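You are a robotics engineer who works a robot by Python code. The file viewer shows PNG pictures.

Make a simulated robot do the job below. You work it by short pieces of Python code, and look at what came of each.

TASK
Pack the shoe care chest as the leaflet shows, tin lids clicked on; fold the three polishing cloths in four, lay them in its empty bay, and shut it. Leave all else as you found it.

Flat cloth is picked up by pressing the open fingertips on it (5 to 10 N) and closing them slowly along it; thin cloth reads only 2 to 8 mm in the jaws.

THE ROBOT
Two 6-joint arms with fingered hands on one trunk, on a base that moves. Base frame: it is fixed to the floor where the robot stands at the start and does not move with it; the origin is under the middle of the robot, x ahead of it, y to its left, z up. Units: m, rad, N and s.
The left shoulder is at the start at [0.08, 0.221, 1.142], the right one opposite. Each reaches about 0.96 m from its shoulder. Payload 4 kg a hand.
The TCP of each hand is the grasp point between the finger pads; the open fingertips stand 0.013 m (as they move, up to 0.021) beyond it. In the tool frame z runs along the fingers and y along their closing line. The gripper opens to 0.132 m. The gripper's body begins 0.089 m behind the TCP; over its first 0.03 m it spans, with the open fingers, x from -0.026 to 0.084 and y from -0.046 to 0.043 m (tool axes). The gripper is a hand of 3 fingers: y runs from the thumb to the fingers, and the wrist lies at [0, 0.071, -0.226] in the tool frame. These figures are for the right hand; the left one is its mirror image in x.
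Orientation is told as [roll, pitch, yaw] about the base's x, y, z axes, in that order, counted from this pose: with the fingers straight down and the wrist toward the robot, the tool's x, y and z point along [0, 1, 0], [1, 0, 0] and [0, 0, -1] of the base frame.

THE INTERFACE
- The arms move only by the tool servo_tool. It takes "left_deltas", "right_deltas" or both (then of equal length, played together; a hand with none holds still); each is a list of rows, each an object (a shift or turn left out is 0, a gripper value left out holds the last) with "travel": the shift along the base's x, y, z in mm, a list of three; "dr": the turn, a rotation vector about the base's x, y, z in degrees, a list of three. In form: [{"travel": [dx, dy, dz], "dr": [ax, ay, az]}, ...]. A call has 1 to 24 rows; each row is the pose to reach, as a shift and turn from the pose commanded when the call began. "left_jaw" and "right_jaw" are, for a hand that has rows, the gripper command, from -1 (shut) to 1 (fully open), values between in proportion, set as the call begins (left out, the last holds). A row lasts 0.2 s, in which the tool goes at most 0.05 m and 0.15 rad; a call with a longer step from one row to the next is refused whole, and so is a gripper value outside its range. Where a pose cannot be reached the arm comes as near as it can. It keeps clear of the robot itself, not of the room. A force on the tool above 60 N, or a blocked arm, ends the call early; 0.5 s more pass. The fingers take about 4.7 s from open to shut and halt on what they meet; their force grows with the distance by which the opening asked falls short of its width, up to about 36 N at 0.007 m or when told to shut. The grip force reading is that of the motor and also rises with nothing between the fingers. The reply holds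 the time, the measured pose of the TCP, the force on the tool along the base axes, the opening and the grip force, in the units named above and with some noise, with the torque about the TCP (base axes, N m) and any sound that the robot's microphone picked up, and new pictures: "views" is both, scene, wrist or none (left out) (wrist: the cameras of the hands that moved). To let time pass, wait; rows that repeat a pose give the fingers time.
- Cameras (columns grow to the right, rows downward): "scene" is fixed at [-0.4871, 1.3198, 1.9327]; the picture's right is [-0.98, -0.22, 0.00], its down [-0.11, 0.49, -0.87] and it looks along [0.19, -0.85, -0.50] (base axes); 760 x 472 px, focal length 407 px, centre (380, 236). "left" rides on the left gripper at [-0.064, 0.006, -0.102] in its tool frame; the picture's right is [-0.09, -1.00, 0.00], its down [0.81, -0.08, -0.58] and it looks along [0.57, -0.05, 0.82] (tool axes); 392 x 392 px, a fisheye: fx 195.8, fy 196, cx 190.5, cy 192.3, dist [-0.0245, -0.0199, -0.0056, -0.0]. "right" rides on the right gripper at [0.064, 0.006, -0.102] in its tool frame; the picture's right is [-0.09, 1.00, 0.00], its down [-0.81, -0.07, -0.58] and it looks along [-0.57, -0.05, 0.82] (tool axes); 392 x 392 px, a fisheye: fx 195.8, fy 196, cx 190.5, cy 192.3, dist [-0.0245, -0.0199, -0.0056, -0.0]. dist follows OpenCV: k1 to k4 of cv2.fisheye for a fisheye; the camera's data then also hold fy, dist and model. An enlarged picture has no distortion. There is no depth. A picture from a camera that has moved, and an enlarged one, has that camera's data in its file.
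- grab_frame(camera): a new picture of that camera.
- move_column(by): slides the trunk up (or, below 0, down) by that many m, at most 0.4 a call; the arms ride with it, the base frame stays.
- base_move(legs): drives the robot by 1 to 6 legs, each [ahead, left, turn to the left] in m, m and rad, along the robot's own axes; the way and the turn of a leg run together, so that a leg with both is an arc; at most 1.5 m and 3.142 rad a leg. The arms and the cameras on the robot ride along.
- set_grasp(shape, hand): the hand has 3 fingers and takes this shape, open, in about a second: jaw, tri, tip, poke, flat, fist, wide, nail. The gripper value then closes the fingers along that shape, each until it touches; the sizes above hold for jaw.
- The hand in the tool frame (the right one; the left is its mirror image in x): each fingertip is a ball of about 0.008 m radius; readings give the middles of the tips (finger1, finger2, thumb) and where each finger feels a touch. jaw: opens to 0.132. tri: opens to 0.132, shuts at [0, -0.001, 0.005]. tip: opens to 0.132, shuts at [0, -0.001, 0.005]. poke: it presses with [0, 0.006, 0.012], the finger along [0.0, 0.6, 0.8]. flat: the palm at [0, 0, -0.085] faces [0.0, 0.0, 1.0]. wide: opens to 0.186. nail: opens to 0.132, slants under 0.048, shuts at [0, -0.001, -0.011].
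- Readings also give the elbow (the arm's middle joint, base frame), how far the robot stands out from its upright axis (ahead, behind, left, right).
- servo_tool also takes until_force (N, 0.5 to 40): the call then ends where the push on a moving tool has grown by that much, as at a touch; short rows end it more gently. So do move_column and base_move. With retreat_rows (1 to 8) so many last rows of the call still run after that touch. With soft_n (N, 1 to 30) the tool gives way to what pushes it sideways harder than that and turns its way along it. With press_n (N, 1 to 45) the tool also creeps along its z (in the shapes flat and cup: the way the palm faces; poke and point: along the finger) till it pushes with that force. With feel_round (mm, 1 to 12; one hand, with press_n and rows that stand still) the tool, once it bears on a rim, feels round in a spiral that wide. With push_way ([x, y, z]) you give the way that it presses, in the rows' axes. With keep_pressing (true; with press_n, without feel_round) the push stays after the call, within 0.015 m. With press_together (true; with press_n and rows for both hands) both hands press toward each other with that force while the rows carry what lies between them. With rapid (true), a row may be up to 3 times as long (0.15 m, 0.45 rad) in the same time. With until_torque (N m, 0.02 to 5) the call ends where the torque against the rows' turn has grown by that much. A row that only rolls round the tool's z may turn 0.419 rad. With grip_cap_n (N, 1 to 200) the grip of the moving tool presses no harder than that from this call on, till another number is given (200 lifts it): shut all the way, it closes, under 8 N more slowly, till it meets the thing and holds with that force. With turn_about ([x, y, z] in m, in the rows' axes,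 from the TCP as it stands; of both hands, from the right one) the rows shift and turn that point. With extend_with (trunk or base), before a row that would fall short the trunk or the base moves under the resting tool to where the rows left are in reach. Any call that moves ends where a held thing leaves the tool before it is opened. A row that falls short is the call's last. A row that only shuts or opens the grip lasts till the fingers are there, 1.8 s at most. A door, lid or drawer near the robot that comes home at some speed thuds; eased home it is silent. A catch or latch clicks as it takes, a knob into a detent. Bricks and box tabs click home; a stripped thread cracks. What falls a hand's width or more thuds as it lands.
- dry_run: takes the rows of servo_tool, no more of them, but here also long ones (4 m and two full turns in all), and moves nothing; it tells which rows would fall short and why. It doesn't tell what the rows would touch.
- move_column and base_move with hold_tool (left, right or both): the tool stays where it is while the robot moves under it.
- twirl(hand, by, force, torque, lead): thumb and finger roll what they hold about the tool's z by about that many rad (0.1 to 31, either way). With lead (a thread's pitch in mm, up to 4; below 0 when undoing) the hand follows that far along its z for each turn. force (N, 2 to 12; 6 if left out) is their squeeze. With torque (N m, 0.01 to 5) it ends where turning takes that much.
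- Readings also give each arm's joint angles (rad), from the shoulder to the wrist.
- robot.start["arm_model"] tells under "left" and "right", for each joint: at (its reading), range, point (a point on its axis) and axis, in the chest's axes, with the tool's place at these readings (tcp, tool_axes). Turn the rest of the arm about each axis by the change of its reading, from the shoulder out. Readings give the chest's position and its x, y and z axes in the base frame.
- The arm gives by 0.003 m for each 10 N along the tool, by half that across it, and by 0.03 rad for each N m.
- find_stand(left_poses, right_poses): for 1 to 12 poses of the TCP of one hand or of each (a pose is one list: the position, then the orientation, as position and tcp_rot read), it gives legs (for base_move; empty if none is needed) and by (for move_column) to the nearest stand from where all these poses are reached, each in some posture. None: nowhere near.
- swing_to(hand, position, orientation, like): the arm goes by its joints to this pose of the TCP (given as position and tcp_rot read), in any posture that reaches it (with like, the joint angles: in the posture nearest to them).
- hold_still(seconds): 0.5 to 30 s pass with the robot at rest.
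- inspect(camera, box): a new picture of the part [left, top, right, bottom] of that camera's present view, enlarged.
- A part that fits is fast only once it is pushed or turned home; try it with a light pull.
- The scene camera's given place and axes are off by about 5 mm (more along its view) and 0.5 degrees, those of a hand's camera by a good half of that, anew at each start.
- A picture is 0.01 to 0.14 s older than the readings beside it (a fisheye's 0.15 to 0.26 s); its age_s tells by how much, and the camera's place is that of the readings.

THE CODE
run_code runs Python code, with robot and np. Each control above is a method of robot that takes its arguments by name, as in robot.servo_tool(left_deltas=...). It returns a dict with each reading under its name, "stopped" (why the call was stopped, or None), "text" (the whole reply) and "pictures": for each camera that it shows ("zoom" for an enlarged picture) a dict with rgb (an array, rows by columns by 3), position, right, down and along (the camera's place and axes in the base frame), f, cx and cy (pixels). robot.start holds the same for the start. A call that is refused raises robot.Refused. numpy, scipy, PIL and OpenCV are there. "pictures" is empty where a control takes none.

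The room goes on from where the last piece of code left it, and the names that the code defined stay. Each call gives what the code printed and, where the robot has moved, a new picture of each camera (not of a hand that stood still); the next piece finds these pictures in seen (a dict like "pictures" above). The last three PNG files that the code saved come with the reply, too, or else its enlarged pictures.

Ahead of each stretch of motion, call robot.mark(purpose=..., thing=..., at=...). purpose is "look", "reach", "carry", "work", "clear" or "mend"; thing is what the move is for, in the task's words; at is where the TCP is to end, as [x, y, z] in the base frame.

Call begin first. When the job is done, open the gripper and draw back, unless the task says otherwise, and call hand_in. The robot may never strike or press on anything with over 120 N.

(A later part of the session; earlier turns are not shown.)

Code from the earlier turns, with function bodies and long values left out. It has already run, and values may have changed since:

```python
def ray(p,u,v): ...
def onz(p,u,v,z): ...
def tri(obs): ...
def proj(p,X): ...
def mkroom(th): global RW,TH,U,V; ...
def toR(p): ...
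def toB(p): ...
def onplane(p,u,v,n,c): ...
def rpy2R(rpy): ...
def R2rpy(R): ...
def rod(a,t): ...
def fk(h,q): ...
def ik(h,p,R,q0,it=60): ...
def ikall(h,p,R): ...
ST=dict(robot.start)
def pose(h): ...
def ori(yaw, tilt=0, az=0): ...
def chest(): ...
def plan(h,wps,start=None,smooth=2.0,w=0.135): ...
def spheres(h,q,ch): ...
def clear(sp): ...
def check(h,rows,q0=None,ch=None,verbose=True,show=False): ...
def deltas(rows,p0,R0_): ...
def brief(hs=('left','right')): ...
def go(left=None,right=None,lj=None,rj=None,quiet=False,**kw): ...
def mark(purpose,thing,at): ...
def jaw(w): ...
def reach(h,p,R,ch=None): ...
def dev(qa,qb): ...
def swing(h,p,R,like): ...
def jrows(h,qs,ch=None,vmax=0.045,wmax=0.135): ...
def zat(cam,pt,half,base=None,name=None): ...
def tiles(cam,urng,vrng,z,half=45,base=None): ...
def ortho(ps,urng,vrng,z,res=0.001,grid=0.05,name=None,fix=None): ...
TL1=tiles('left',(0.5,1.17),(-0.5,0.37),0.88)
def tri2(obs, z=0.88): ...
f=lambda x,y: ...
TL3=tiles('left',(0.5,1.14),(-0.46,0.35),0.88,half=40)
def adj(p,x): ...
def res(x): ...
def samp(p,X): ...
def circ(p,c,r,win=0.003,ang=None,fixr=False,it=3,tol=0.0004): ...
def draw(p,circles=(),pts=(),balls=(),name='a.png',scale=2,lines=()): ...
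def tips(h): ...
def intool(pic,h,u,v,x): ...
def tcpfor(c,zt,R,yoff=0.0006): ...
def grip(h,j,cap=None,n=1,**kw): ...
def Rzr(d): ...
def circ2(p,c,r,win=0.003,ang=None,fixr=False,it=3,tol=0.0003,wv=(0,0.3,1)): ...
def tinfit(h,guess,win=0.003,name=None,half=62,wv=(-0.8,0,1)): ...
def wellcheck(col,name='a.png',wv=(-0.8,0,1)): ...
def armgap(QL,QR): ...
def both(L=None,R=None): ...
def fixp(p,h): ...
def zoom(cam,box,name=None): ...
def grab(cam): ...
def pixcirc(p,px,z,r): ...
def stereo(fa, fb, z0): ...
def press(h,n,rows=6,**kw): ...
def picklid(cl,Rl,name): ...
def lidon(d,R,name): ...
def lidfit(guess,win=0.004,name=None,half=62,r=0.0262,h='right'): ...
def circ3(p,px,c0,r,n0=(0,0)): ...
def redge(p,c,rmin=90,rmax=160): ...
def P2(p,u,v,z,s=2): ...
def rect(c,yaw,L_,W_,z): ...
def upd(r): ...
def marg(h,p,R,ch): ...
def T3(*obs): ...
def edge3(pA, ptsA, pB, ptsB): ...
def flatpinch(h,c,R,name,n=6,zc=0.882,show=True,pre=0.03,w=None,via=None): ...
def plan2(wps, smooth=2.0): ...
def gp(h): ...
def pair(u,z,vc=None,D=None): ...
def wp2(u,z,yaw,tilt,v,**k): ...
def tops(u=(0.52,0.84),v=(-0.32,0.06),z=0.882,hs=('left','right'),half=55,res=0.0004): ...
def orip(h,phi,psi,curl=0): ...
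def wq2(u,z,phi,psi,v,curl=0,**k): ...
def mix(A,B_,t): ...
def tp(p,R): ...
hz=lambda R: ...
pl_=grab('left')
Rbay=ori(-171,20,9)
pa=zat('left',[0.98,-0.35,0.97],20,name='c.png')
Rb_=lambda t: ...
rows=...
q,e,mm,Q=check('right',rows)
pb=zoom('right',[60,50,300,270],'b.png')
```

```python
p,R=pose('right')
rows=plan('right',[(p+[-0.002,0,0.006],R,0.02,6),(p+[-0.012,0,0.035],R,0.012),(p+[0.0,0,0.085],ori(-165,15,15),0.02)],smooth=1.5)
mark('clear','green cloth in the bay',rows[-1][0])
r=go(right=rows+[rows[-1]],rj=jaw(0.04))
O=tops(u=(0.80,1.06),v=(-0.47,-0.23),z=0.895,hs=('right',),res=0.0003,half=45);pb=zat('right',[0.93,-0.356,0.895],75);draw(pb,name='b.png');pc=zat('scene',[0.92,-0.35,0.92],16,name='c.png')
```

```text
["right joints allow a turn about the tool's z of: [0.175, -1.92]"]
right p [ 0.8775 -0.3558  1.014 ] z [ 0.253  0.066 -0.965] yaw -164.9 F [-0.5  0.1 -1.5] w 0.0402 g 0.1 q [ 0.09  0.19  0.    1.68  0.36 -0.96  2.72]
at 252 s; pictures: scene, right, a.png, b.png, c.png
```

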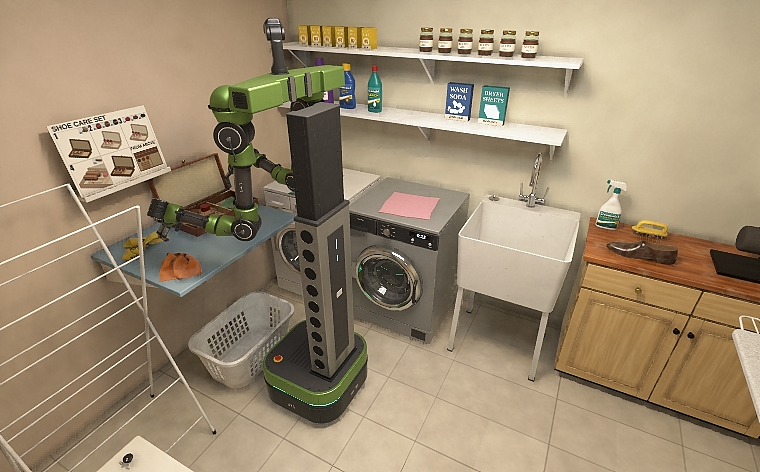

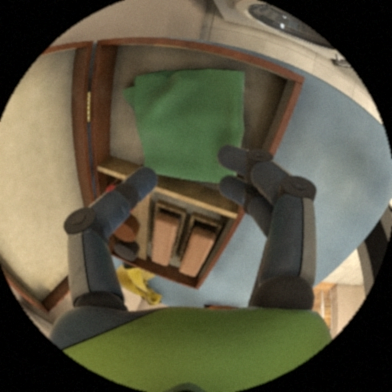

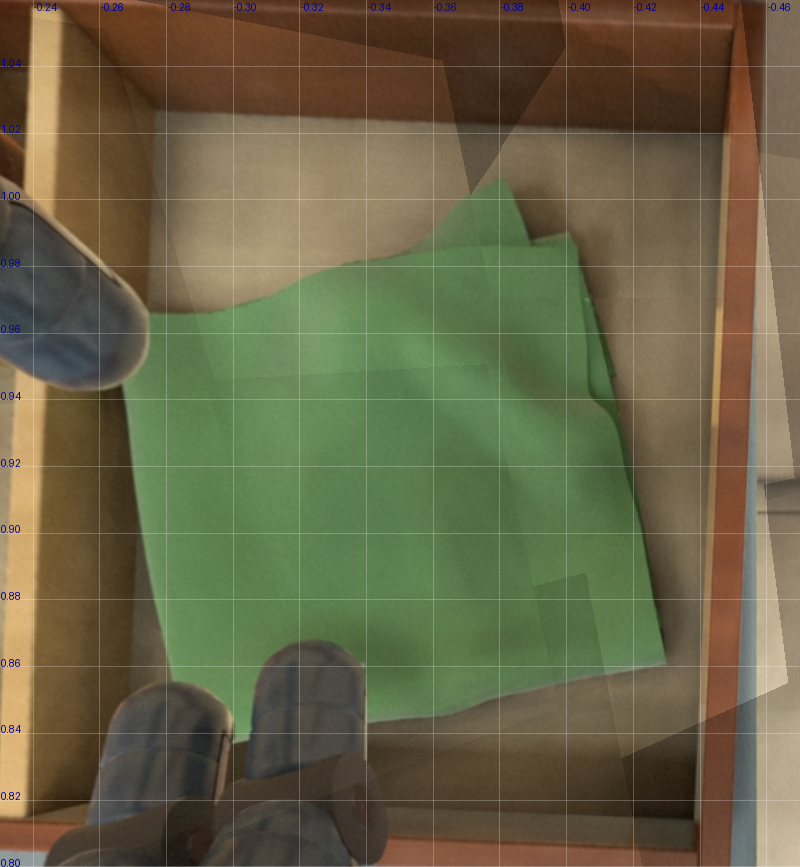

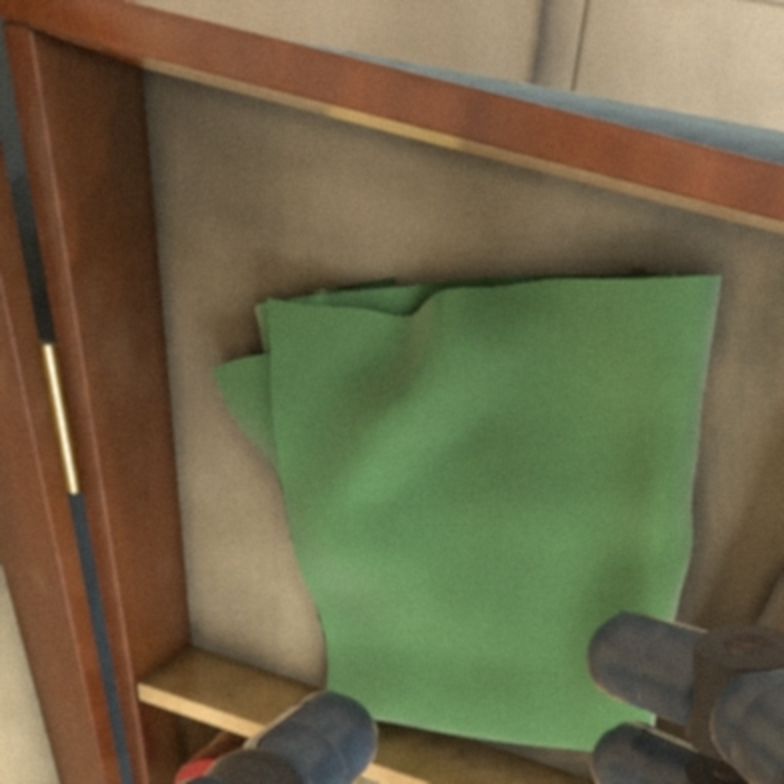

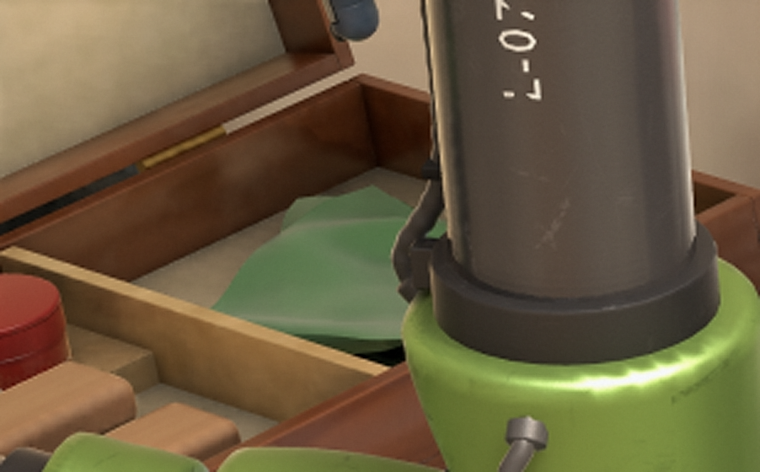

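```python
pa=zat('left',[0.66,0.23,0.9],85);draw(pa,name='a.png');pc=zat('scene',[0.66,0.23,0.9],19,name='b.png');ortho(TL1,(0.52,0.82),(0.10,0.36),0.885,res=0.0003,name='c.png',grid=0.02);pco=pc
```

```text
at 252 s; pictures: a.png, b.png, c.png
```

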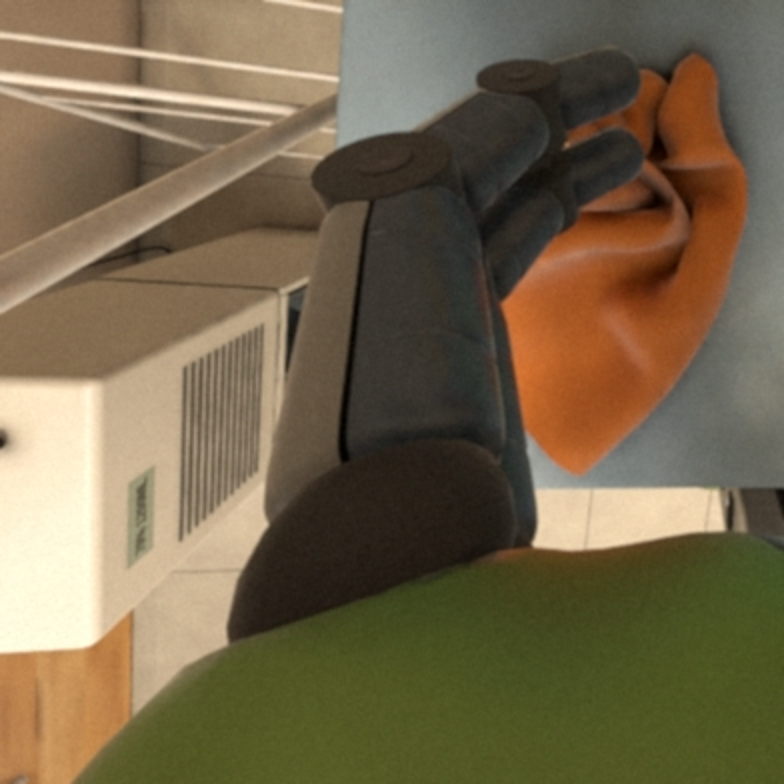

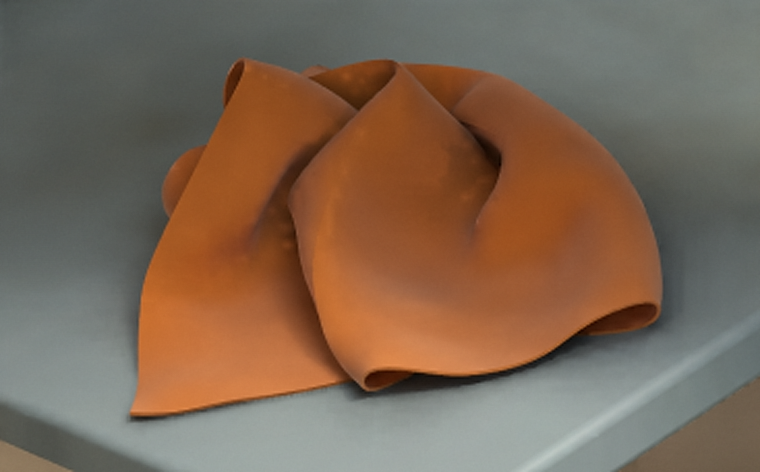

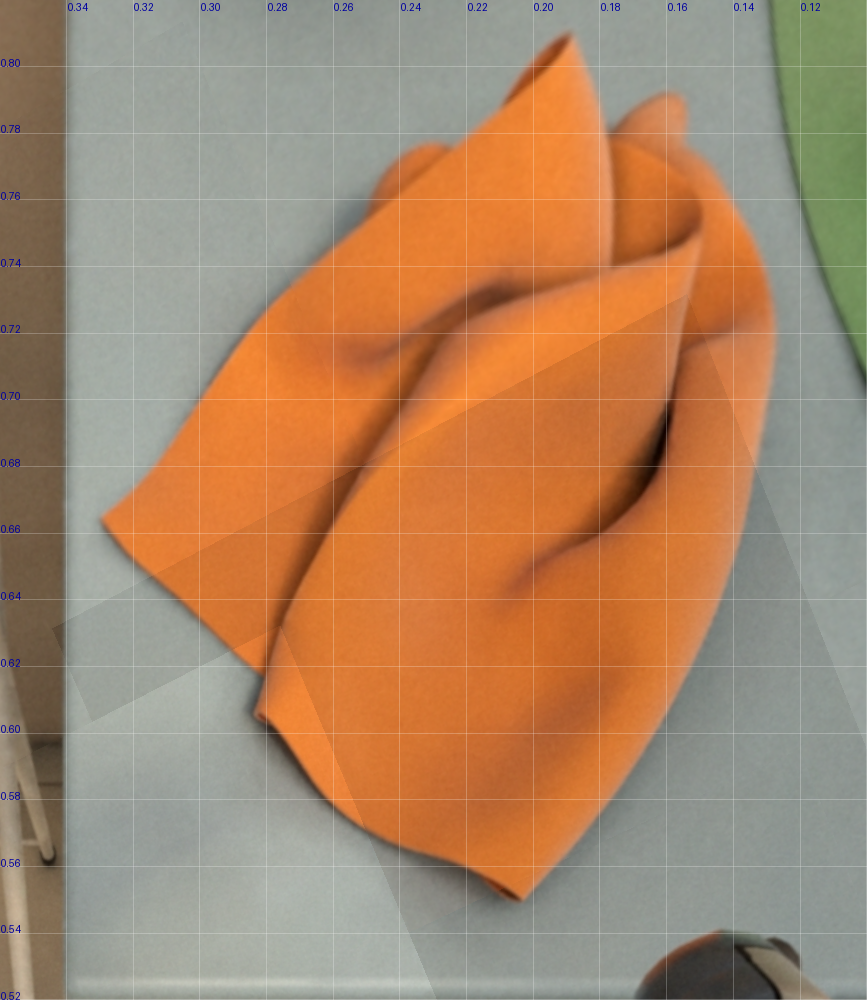

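```python
TL1o=TL1[0];x,e=tri2([(TL3,0.7285,0.2394),(TL1,0.8095,0.1884)],z=0.885);print(x,e)
o,d=ray(pco,243,60);o=toR(o);d=toR(d);print(o+d*((x-o)@d))
RC=ori(158,8,-22);pC=np.array([0.718,0.226,0.94])
Lr=plan('left',[([0.716,0.222,0.995],RC,0.025)])
RWt=ori(-55,72,35);pW=np.array([0.68,-0.27,1.10]);m,q1=marg('right',pW,RWt,chest());print(m,q1)
Rr,Q=jrows('right',[np.array(ST['right_joint angles']),q1]);print(np.array([x[0] for x in Rr[::3]]))
g=both(Lr,Rr);assert g>0.03
mark('reach','orange cloth',pC)
r=go(left=Lr,right=Rr+[Rr[-1]],lj=jaw(0.036),rj=jaw(0.035))
pa=zat('left',[0.718,0.226,0.94],60);draw(pa,pts=[x],name='a.png');pc=zat('scene',[0.70,0.23,0.94],19,name='b.png')
```

```text
[0.7196 0.2226 0.9526] [0.0012, 0.0012]
[0.72   0.2234 0.9526]
0.21820723740742864 [ 0.4168 -0.3246  0.      2.0785  1.3645 -1.7889  0.3456]
[[ 0.865  -0.3591  1.0106]
 [ 0.8136 -0.3716  0.9898]
 [ 0.7781 -0.3667  0.9858]
 [ 0.7521 -0.3465  0.9984]
 [ 0.7276 -0.3167  1.028 ]
 [ 0.6981 -0.2847  1.073 ]]
left rows 11 ikerr 0.0000 margin 0.31 (5, 0) dq 0.13 qend [ 0.48 -0.06  0.    1.95  0.62 -1.33  2.3 ] [('wrist-rack2', 0.052, 10), ('fore-rack2', 0.091, 10), ('wrist-rack3', 0.102, 10)]
right rows 18 ikerr 0.0000 margin 0.22 (5, 17) dq 0.16 qend [ 0.42 -0.32  0.    2.08  1.36 -1.79  0.35] [('hand-chest', 0.141, 3), ('hand-table', 0.177, 7), ('hand-clid2', 0.189, 0)]
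arm gap 0.302 ('upper', 'upper', 17)
["left joints allow a turn about the tool's z of: [1.047, -0.524]", "right joints allow a turn about the tool's z of: [0.698, -3.316]"]
left p [0.7165 0.222  0.9951] z [ 0.13  -0.051 -0.99 ] yaw 157.9 F [ 0.8 -0.9 -1.6] w 0.035 g 0.0 q [ 0.48 -0.06  0.    1.96  0.62 -1.33  2.3 ]
right p [ 0.6801 -0.2701  1.0998] z [ 0.781  0.543 -0.308] yaw -55.2 F [-5.  -1.  -1.2] w 0.0346 g 0.1 q [ 0.42 -0.33  0.    2.09  1.36 -1.78  0.34]
at 257 s; pictures: scene, right, left, a.png, b.png
```

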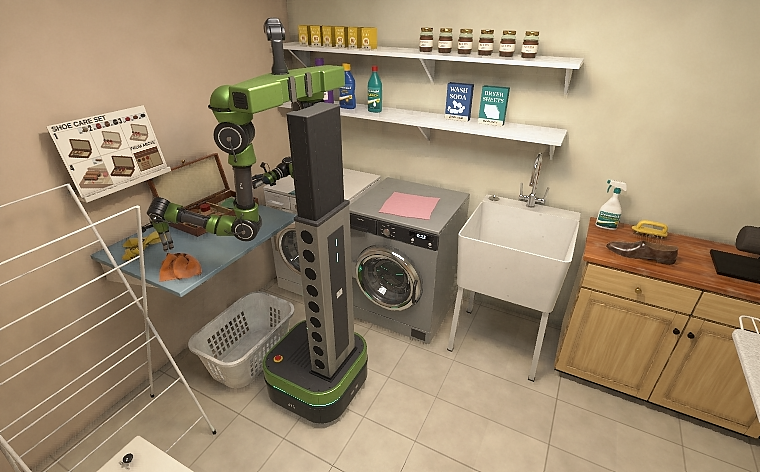

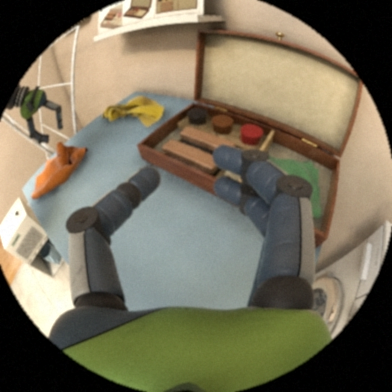

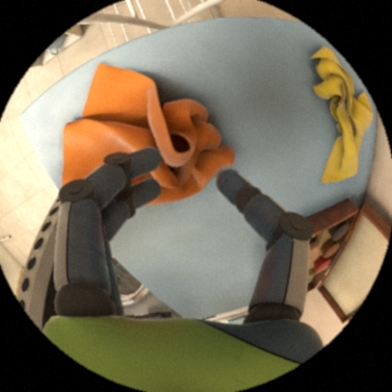

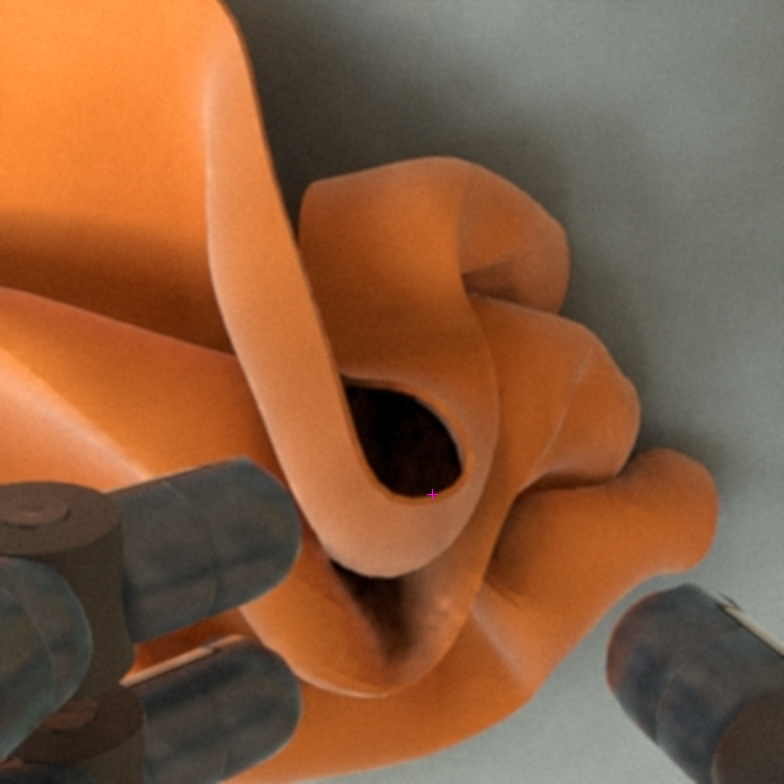

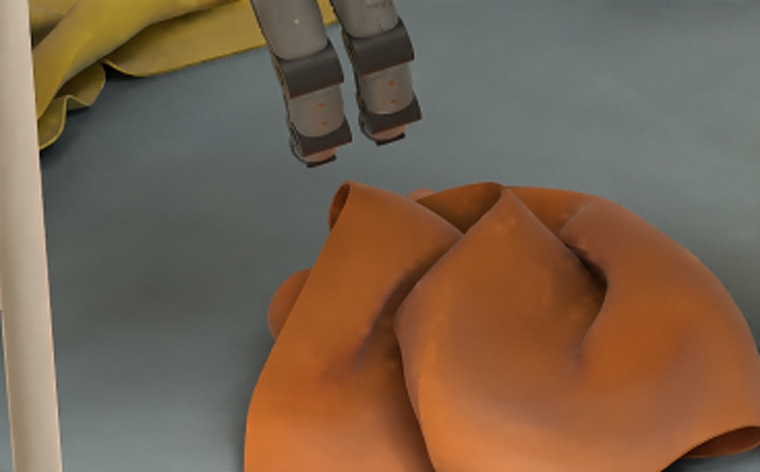

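```python
pC=np.array([0.7155,0.225,0.941])
mark('reach','orange cloth',pC)
r=go(left=plan('left',[(pC,RC,0.016)],smooth=1.5))
mark('work','pinch the orange cloth',pC)
r=grip('left',-1,cap=25,n=2)
pH=np.array([0.745,-0.05,1.235]);RH=ori(140,15,-30)
rows=plan('left',[([0.72,0.17,1.12],ori(150,10,-25),0.03),(pH,RH,0.035)],smooth=3);q,e,mm,Q=check('left',rows);both(rows,None);assert e<1e-3
mark('work','lift the orange cloth to hang open',pH)
r=go(left=rows+[rows[-1]]*4)
pr_=grab('right');pa=zat('right',[0.745,-0.05,1.07],110);draw(pa,name='a.png');pb=zoom('left',[100,60,290,250]);draw(pb,name='b.png');pc=zat('scene',[0.745,-0.05,1.08],45,name='c.png')
```

```text
["left joints allow a turn about the tool's z of: [1.222, -0.524]"]
left p [0.7149 0.2254 0.9411] z [ 0.131 -0.049 -0.99 ] yaw 157.9 F [ 0.6 -0.3 -1.6] w 0.035 g 0.0 q [ 0.5  -0.08  0.    1.82  0.66 -1.21  2.19]
None [] t 260.5 tips [[-0.0123, 0.0044, 0.0044], [0.0116, 0.0056, 0.0069], [0.0001, -0.0059, 0.0051]]
left p [0.7149 0.2254 0.941 ] z [ 0.13  -0.051 -0.99 ] yaw 157.9 F [ 0.6 -0.3 -1. ] w 0.0 g 24.6 q [ 0.5  -0.08  0.    1.82  0.66 -1.21  2.19]
left rows 17 ikerr 0.0000 margin 0.14 (6, 16) dq 0.08 qend [-0.21  0.27  0.    2.34  0.36 -1.69  2.86] [('wrist-rack2', 0.046, 0), ('fore-rack2', 0.09, 0), ('wrist-rack3', 0.096, 5)]
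left rows 17 ikerr 0.0000 margin 0.14 (6, 16) dq 0.08 qend [-0.21  0.27  0.    2.34  0.36 -1.69  2.86] [('wrist-rack2', 0.046, 0), ('fore-rack2', 0.09, 0), ('wrist-rack3', 0.096, 5)]
arm gap 0.223 ('fing', 'fing', 16)
["left joints allow a turn about the tool's z of: [0.873, -0.175]"]
left p [ 0.7455 -0.0502  1.2349] z [ 0.222 -0.131 -0.966] yaw 139.6 F [ 0.8  0.4 -1.8] w 0.0 g 25.1 q [-0.21  0.26  0.    2.35  0.37 -1.7   2.87]
at 266 s; pictures: scene, left, a.png, b.png, c.png
```

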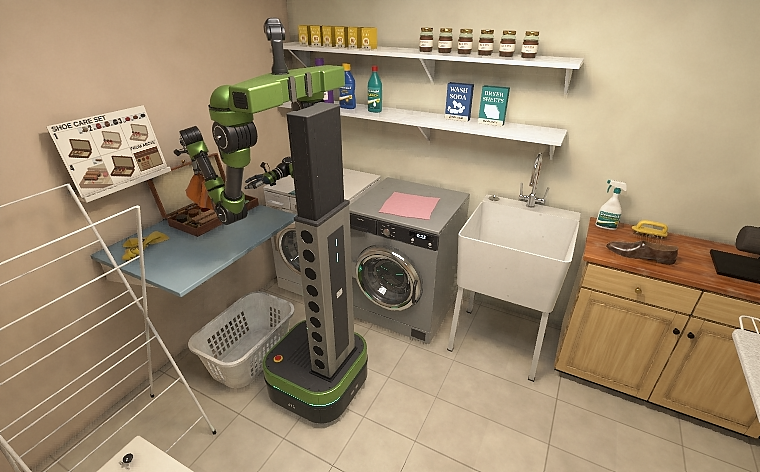

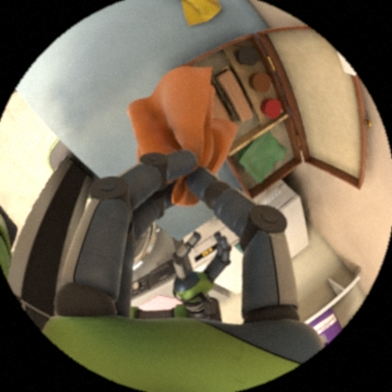

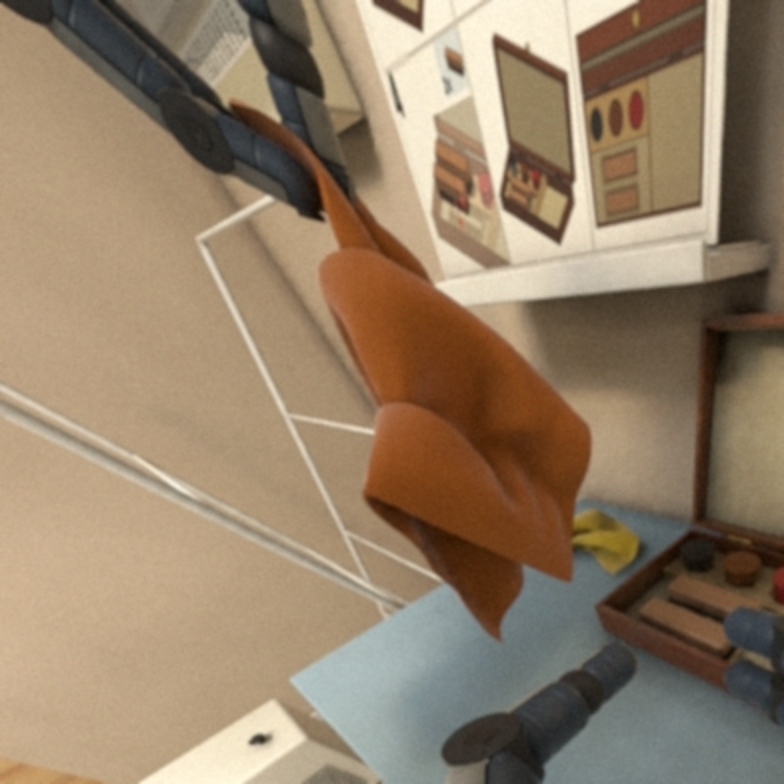

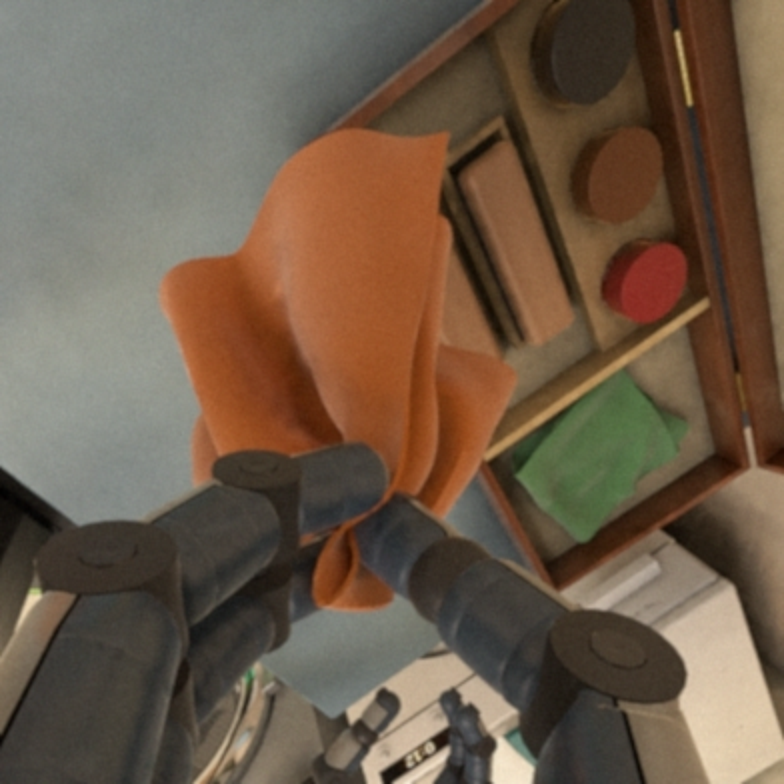

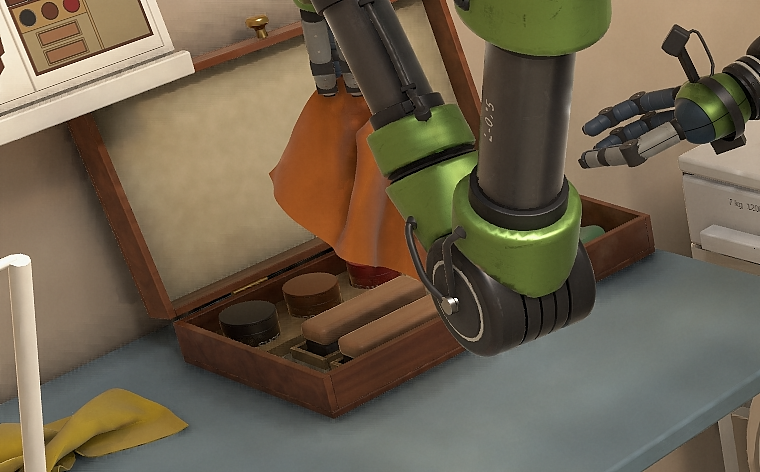

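```python
print('E',T3((pb,448/2,131/2),(pc,270,174)))
def epi(pA,u,v,pB,name,d0=0.12,d1=0.4,scale=2,extra=()):
    o,d=ray(pA,u,v);o=toR(o);d=toR(d);P=[o+d*t for t in np.arange(d0,d1,0.02)]
    return P
P1=epi(pa,572/2,581/2,pb,'');P2_=epi(pa,500/2,641/2,pb,'')
print(np.array(P1)[[3,5,7,9,11]],np.array(P2_)[[3,5,7,9,11]])
draw(pb,pts=P1,lines=[(P2_[0],P2_[-1])],name='b.png');draw(pc,pts=P1,lines=[(P2_[0],P2_[-1])],name='c.png',scale=1)
pa2=zat('right',[0.75,-0.08,1.05],55);draw(pa2,name='a.png')
```

```text
E (array([ 0.8308, -0.0177,  1.1367]), [0.001, 0.001])
[[ 0.6993 -0.1911  1.104 ]
 [ 0.7173 -0.1618  1.0835]
 [ 0.7354 -0.1326  1.0631]
 [ 0.7534 -0.1033  1.0426]
 [ 0.7714 -0.0741  1.0221]] [[ 0.6564 -0.1795  1.094 ]
 [ 0.6649 -0.1477  1.0713]
 [ 0.6734 -0.1159  1.0486]
 [ 0.6819 -0.0841  1.0258]
 [ 0.6904 -0.0523  1.0031]]
at 266 s; pictures: b.png, c.png, a.png
```

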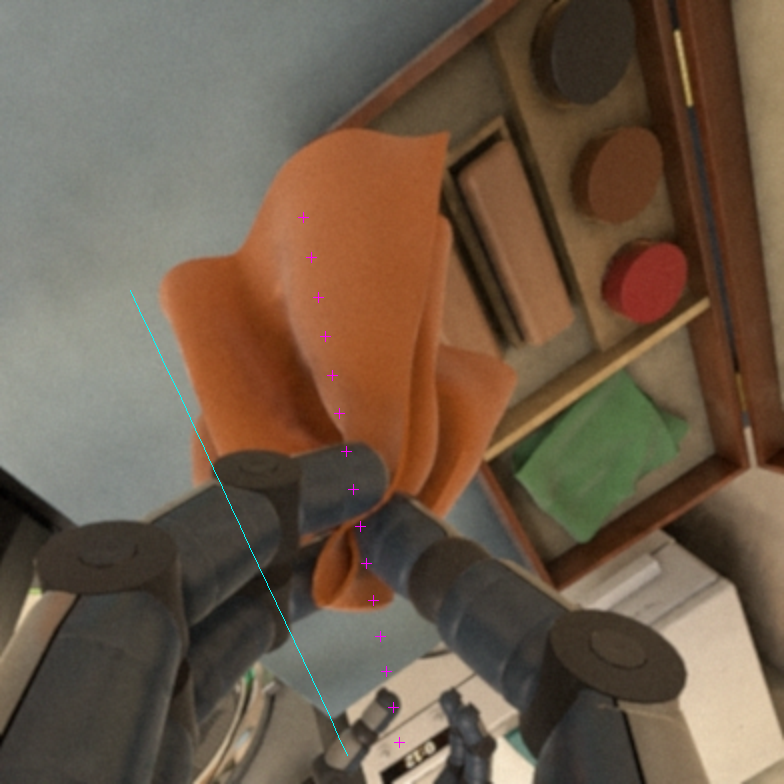

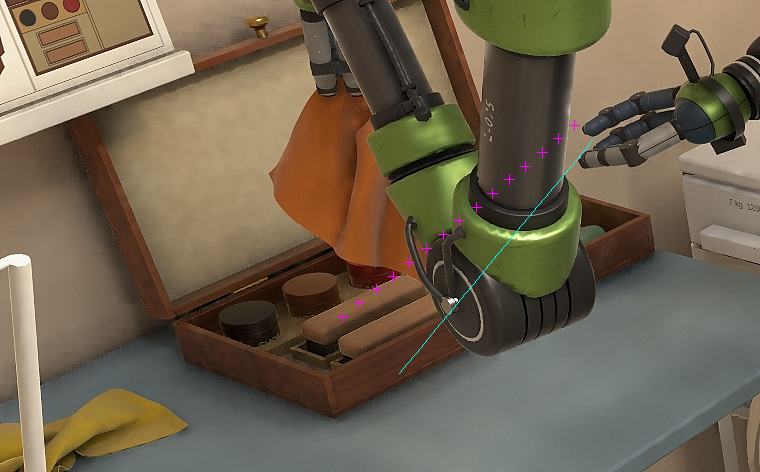

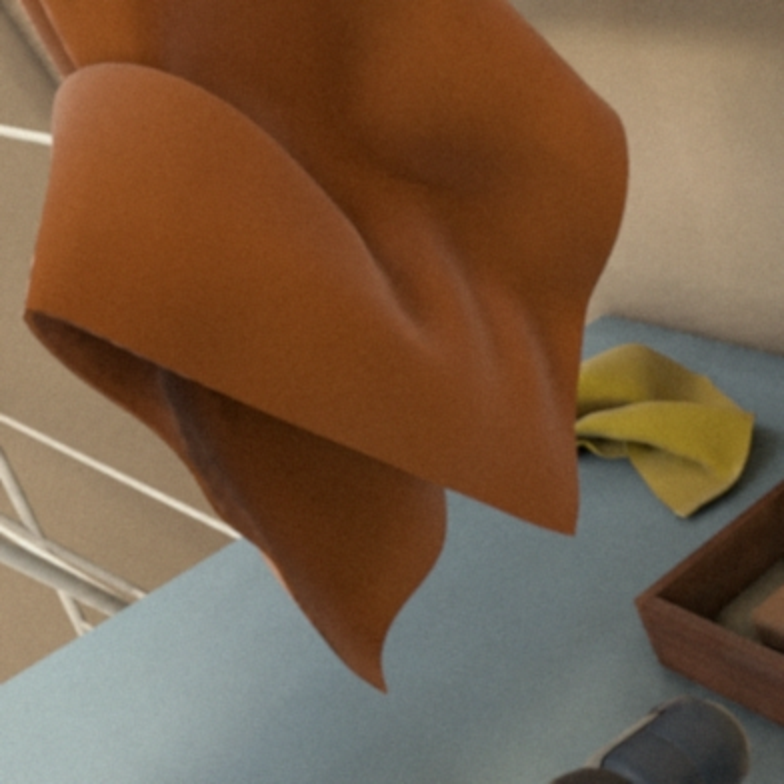

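```python
E=T3((pb,448/2,131/2),(pc,270,174))[0];p,R=pose('left');Et=R.T@(E-p)
for yaw,t in ((60,30),(55,35),(50,40)):
    Rn=ori(yaw,t,-25);pn=np.array([0.71,0.0,1.15]);print(yaw,t,marg('left',pn,Rn,chest())[0],pn+Rn@Et)
Rn=ori(55,38,-25)
rows=plan('left',[(pn,Rn,0.03)],smooth=2.5);q,e,mm,Q=check('left',rows);both(rows,None);assert e<1e-3
mark('work','turn the orange cloth corner to the right hand',pn)
r=go(left=rows+[rows[-1]]*3)
p,R=pose('left');Eg=p+R@Et
pa=zat('right',Eg+[-0.02,0.02,-0.03],75);draw(pa,name='a.png');pb=zoom('left',[110,60,290,240]);draw(pb,name='b.png');pc=zat('scene',[0.745,-0.05,1.05],40,name='c.png')
```

```text
60 30 -1 [ 0.8071 -0.0718  1.0919]
55 35 -1 [ 0.8069 -0.0787  1.101 ]
50 40 -1 [ 0.8057 -0.0848  1.1099]
left rows 14 ikerr 0.0010 margin 0.00 (5, 13) dq 0.15 qend [ 0.07 -0.01  0.    2.31  0.96 -2.01  1.21] [('wrist-rack2', 0.21, 13), ('wrist-rack3', 0.21, 13), ('fore-rack2', 0.216, 13)]
left rows 14 ikerr 0.0010 margin 0.00 (5, 13) dq 0.15 qend [ 0.07 -0.01  0.    2.31  0.96 -2.01  1.21] [('wrist-rack2', 0.21, 13), ('wrist-rack3', 0.21, 13), ('fore-rack2', 0.216, 13)]
arm gap 0.216 ('fing', 'fing', 5)
Traceback (most recent call last):
  File "code99", line 5, in <module>
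    rows=plan('left',[(pn,Rn,0.03)],smooth=2.5);q,e,mm,Q=check('left',rows);both(rows,None);assert e<1e-3
                                                                                                   ^^^^^^
AssertionError
at 266 s; pictures: none, as the robot has not moved
```

```python
dg_t=R.T@np.array([-0.78,0.22,0.02]);res_=[]
for yaw in (70,60,50,40,30,20):
  for t in (30,40,50,60):
    for az in (-40,-20,0):
        Rn=ori(yaw,t,az);pn=np.array([0.73,0.01,1.13]);m=marg('left',pn,Rn,chest())[0]
        if m>0.08:
            d=Rn@dg_t;res_.append((round(np.degrees(np.arctan2(d[1],d[0]))),round(float(d[2]),2),yaw,t,az,round(float(m),2),(Rn@Et).round(3)))
for x in sorted(res_,key=lambda t:t[3]*2+t[0])[:14]:print(x)
```

```text
(99, 0.03, 70, 30, -20, 0.09, array([ 0.107, -0.058, -0.057]))
(102, 0.16, 70, 30, 0, 0.08, array([ 0.111, -0.042, -0.063]))
(91, 0.04, 60, 40, -20, 0.12, array([ 0.107, -0.071, -0.038]))
(96, -0.18, 70, 40, -40, 0.14, array([ 0.105, -0.076, -0.035]))
(97, 0.21, 60, 40, 0, 0.15, array([ 0.114, -0.053, -0.048]))
(99, -0.04, 70, 40, -20, 0.23, array([ 0.114, -0.06 , -0.036]))
(79, 0.2, 40, 50, -20, 0.1, array([ 0.095, -0.091, -0.027]))
(104, 0.13, 70, 40, 0, 0.24, array([ 0.12 , -0.042, -0.042]))
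(85, -0.2, 60, 50, -40, 0.12, array([ 0.1  , -0.089, -0.011]))
(85, 0.09, 50, 50, -20, 0.18, array([ 0.103, -0.083, -0.021]))
(86, 0.4, 40, 50, 0, 0.15, array([ 0.106, -0.069, -0.044]))
(92, -0.01, 60, 50, -20, 0.27, array([ 0.111, -0.073, -0.016]))
(72, 0.4, 20, 60, -20, 0.18, array([ 0.082, -0.103, -0.025]))
(93, -0.28, 70, 50, -40, 0.22, array([ 0.108, -0.079, -0.012]))
at 266 s; pictures: none, as the robot has not moved
```

```python
Rn=ori(50,50,-20);pn=np.array([0.69,0.02,1.135])
rows=plan('left',[(pn,Rn,0.03)],smooth=2.5);q,e,mm,Q=check('left',rows);both(rows,None);assert e<1e-3
mark('work','turn the orange cloth corner to the right hand',pn)
r=go(left=rows+[rows[-1]]*3)
p,R=pose('left');Eg=p+R@Et
pa=zat('right',Eg+[-0.03,0.03,-0.04],75);draw(pa,name='a.png');pb=zoom('left',[110,60,290,240]);draw(pb,name='b.png');pc=zat('scene',[0.745,-0.03,1.05],40,name='c.png')
```

```text
left rows 15 ikerr 0.0000 margin 0.13 (3, 8) dq 0.18 qend [ 0.16 -0.22  0.    2.39  0.89 -1.87  0.83] [('wrist-rack2', 0.172, 14), ('wrist-rack3', 0.173, 14), ('fore-rack2', 0.199, 14)]
left rows 15 ikerr 0.0000 margin 0.13 (3, 8) dq 0.18 qend [ 0.16 -0.22  0.    2.39  0.89 -1.87  0.83] [('wrist-rack2', 0.172, 14), ('wrist-rack3', 0.173, 14), ('fore-rack2', 0.199, 14)]
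arm gap 0.216 ('fing', 'fing', 5)
["left joints allow a turn about the tool's z of: [0.349, -1.92]"]
left p [0.6901 0.0202 1.1352] z [ 0.719 -0.262 -0.644] yaw 56.9 F [ 1.2  0.6 -0.8] w 0.0 g 24.6 q [ 0.16 -0.22  0.    2.39  0.9  -1.87  0.83]
at 270 s; pictures: scene, left, a.png, b.png, c.png
```

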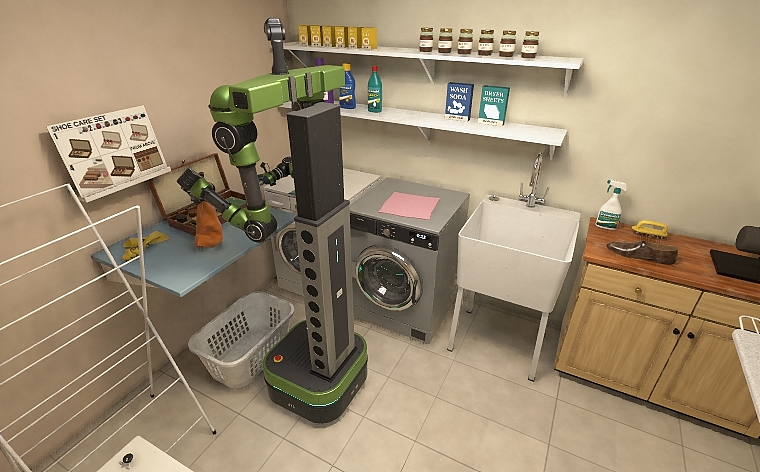

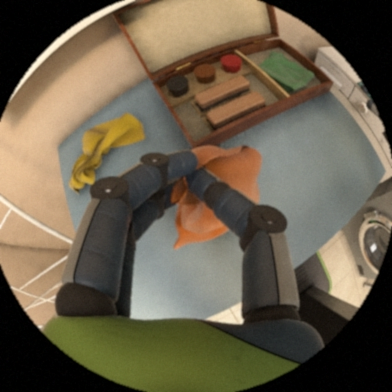

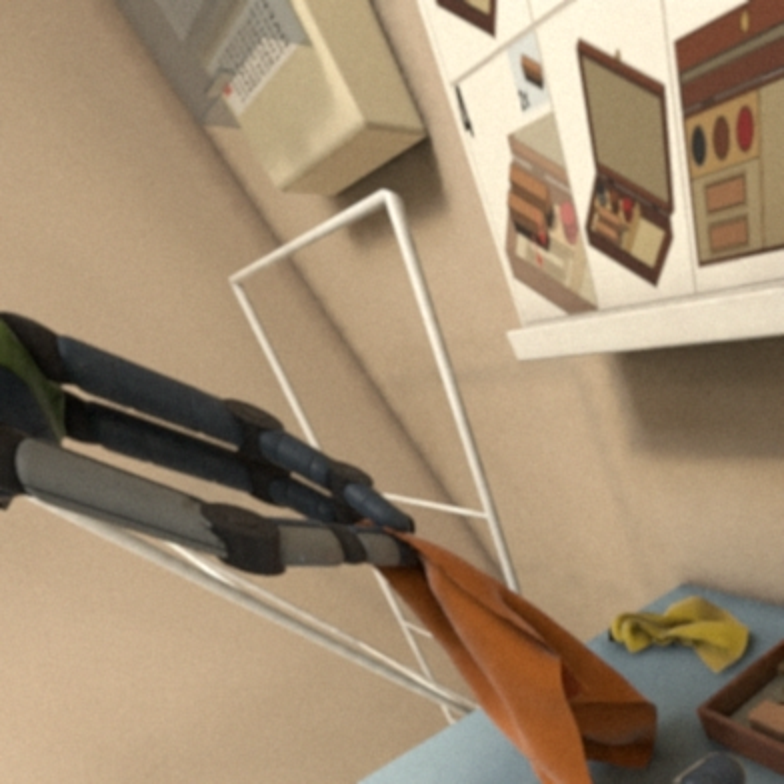

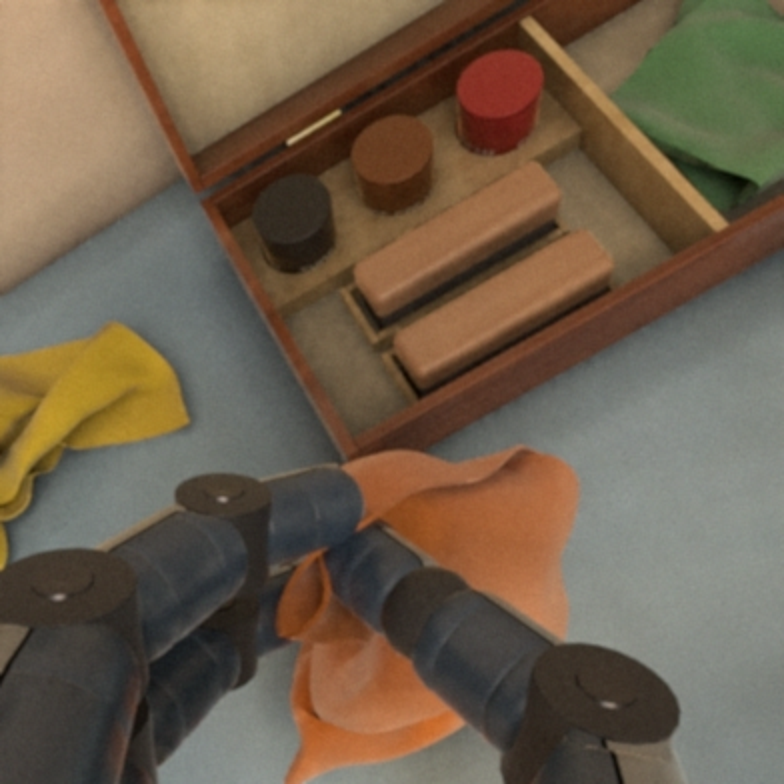

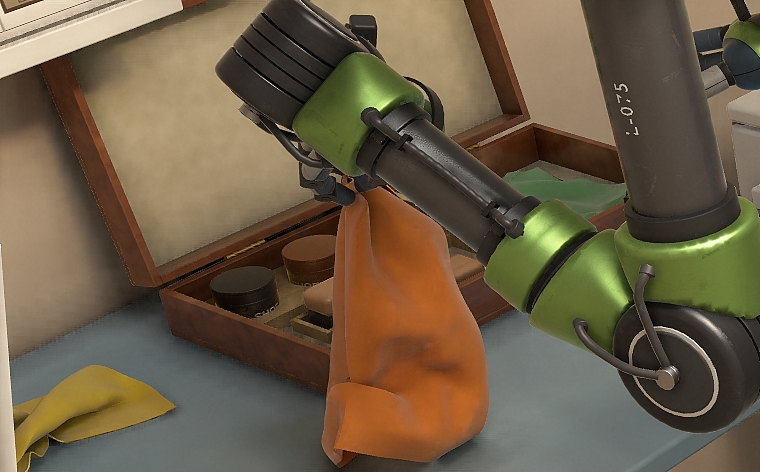

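```python
import inspect as _i
print(pose('left'),pose('right'))
s=grab('scene'); l=grab('left'); r=grab('right')
draw(s,name='s.png'); draw(l,name='l.png'); draw(r,name='r.png')
```

```text
(array([0.6901, 0.0202, 1.1352]), array([[-0.4519,  0.5279,  0.7191],
       [ 0.5274,  0.8082, -0.2619],
       [-0.7195,  0.2609, -0.6436]])) (array([ 0.68  , -0.2705,  1.0997]), array([[ 0.2526,  0.5696,  0.7821],
       [ 0.1774, -0.8219,  0.5413],
       [ 0.9512,  0.002 , -0.3087]]))
at 270 s; pictures: s.png, l.png, r.png
```

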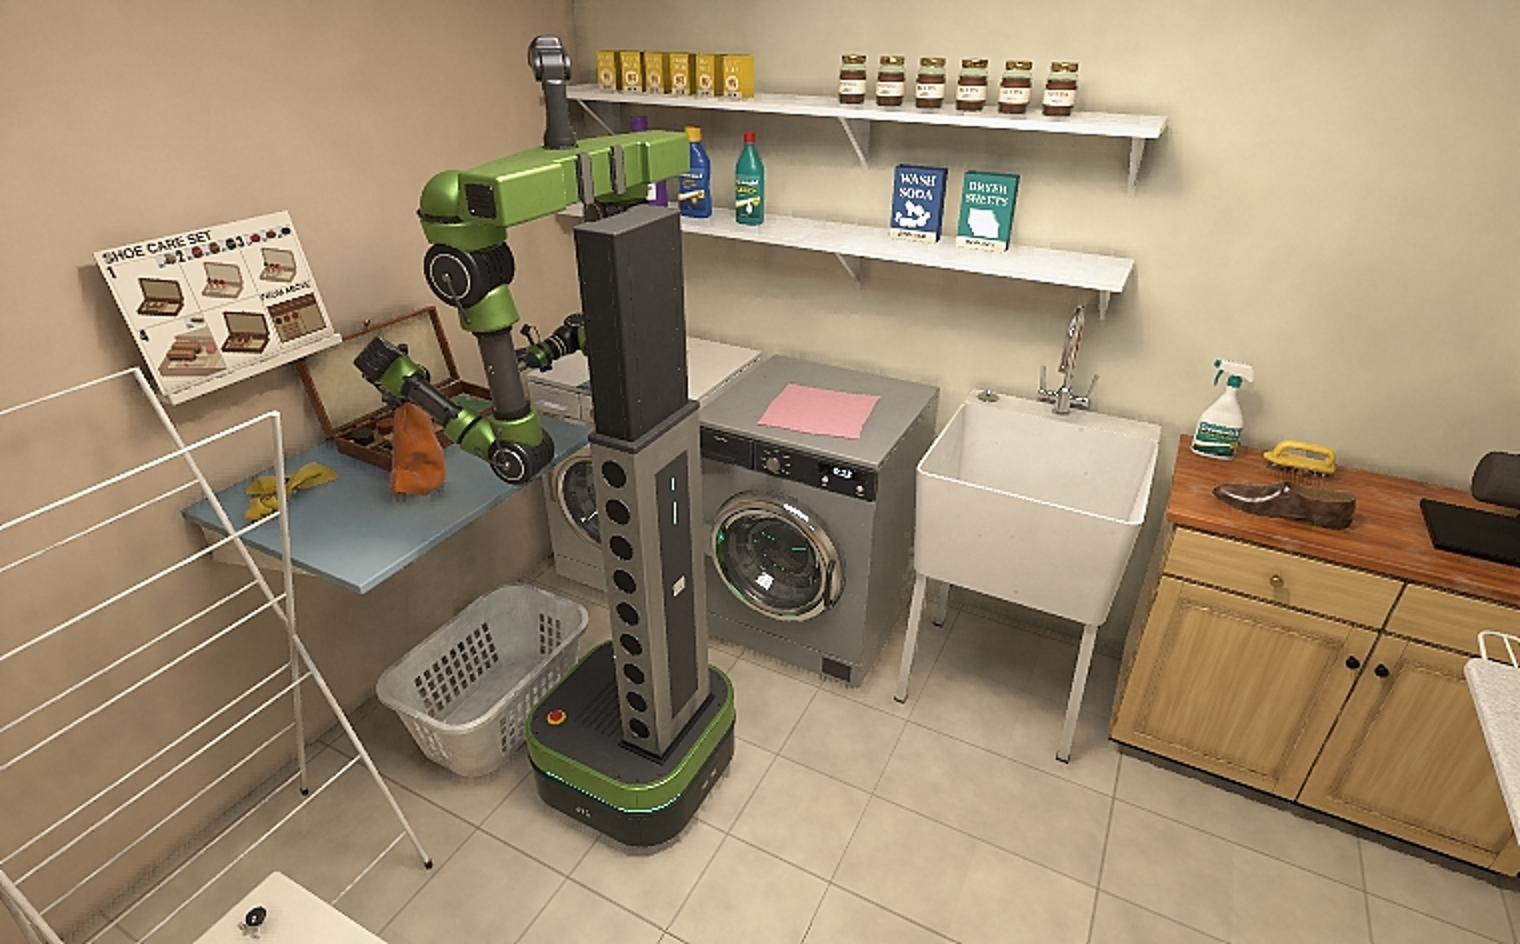

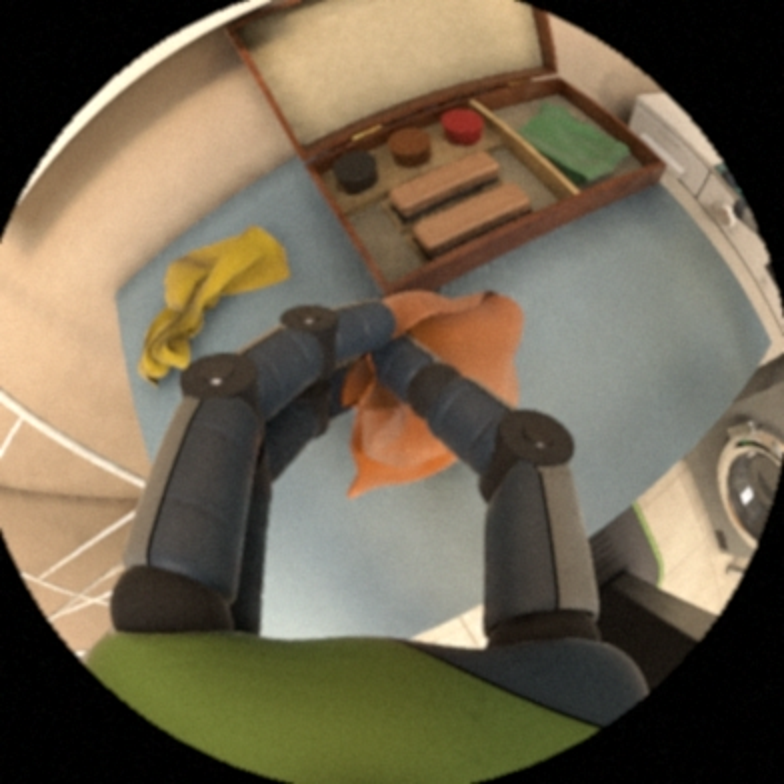

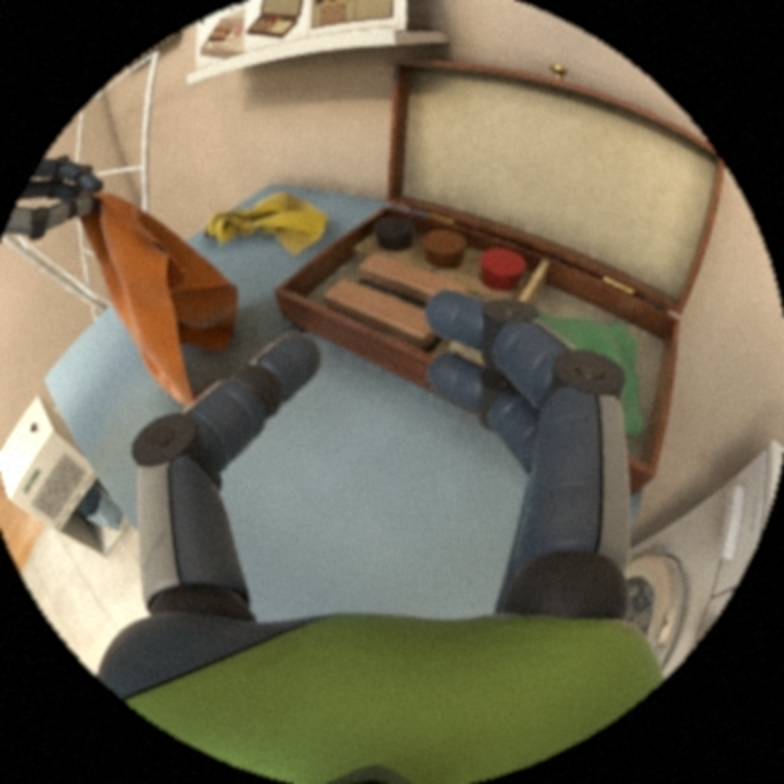

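```python
pa=zoom('right',[20,80,150,210]); draw(pa,name='a.png')
pb=zoom('left',[155,130,285,260]); draw(pb,name='b.png')
pc=zoom('scene',[165,195,255,251]); draw(pc,name='c.png')
print(pa['rgb'].shape,pb['rgb'].shape,pc['rgb'].shape)
```

```text
(392, 392, 3) (392, 392, 3) (472, 760, 3)
at 270 s; pictures: a.png, b.png, c.png
```

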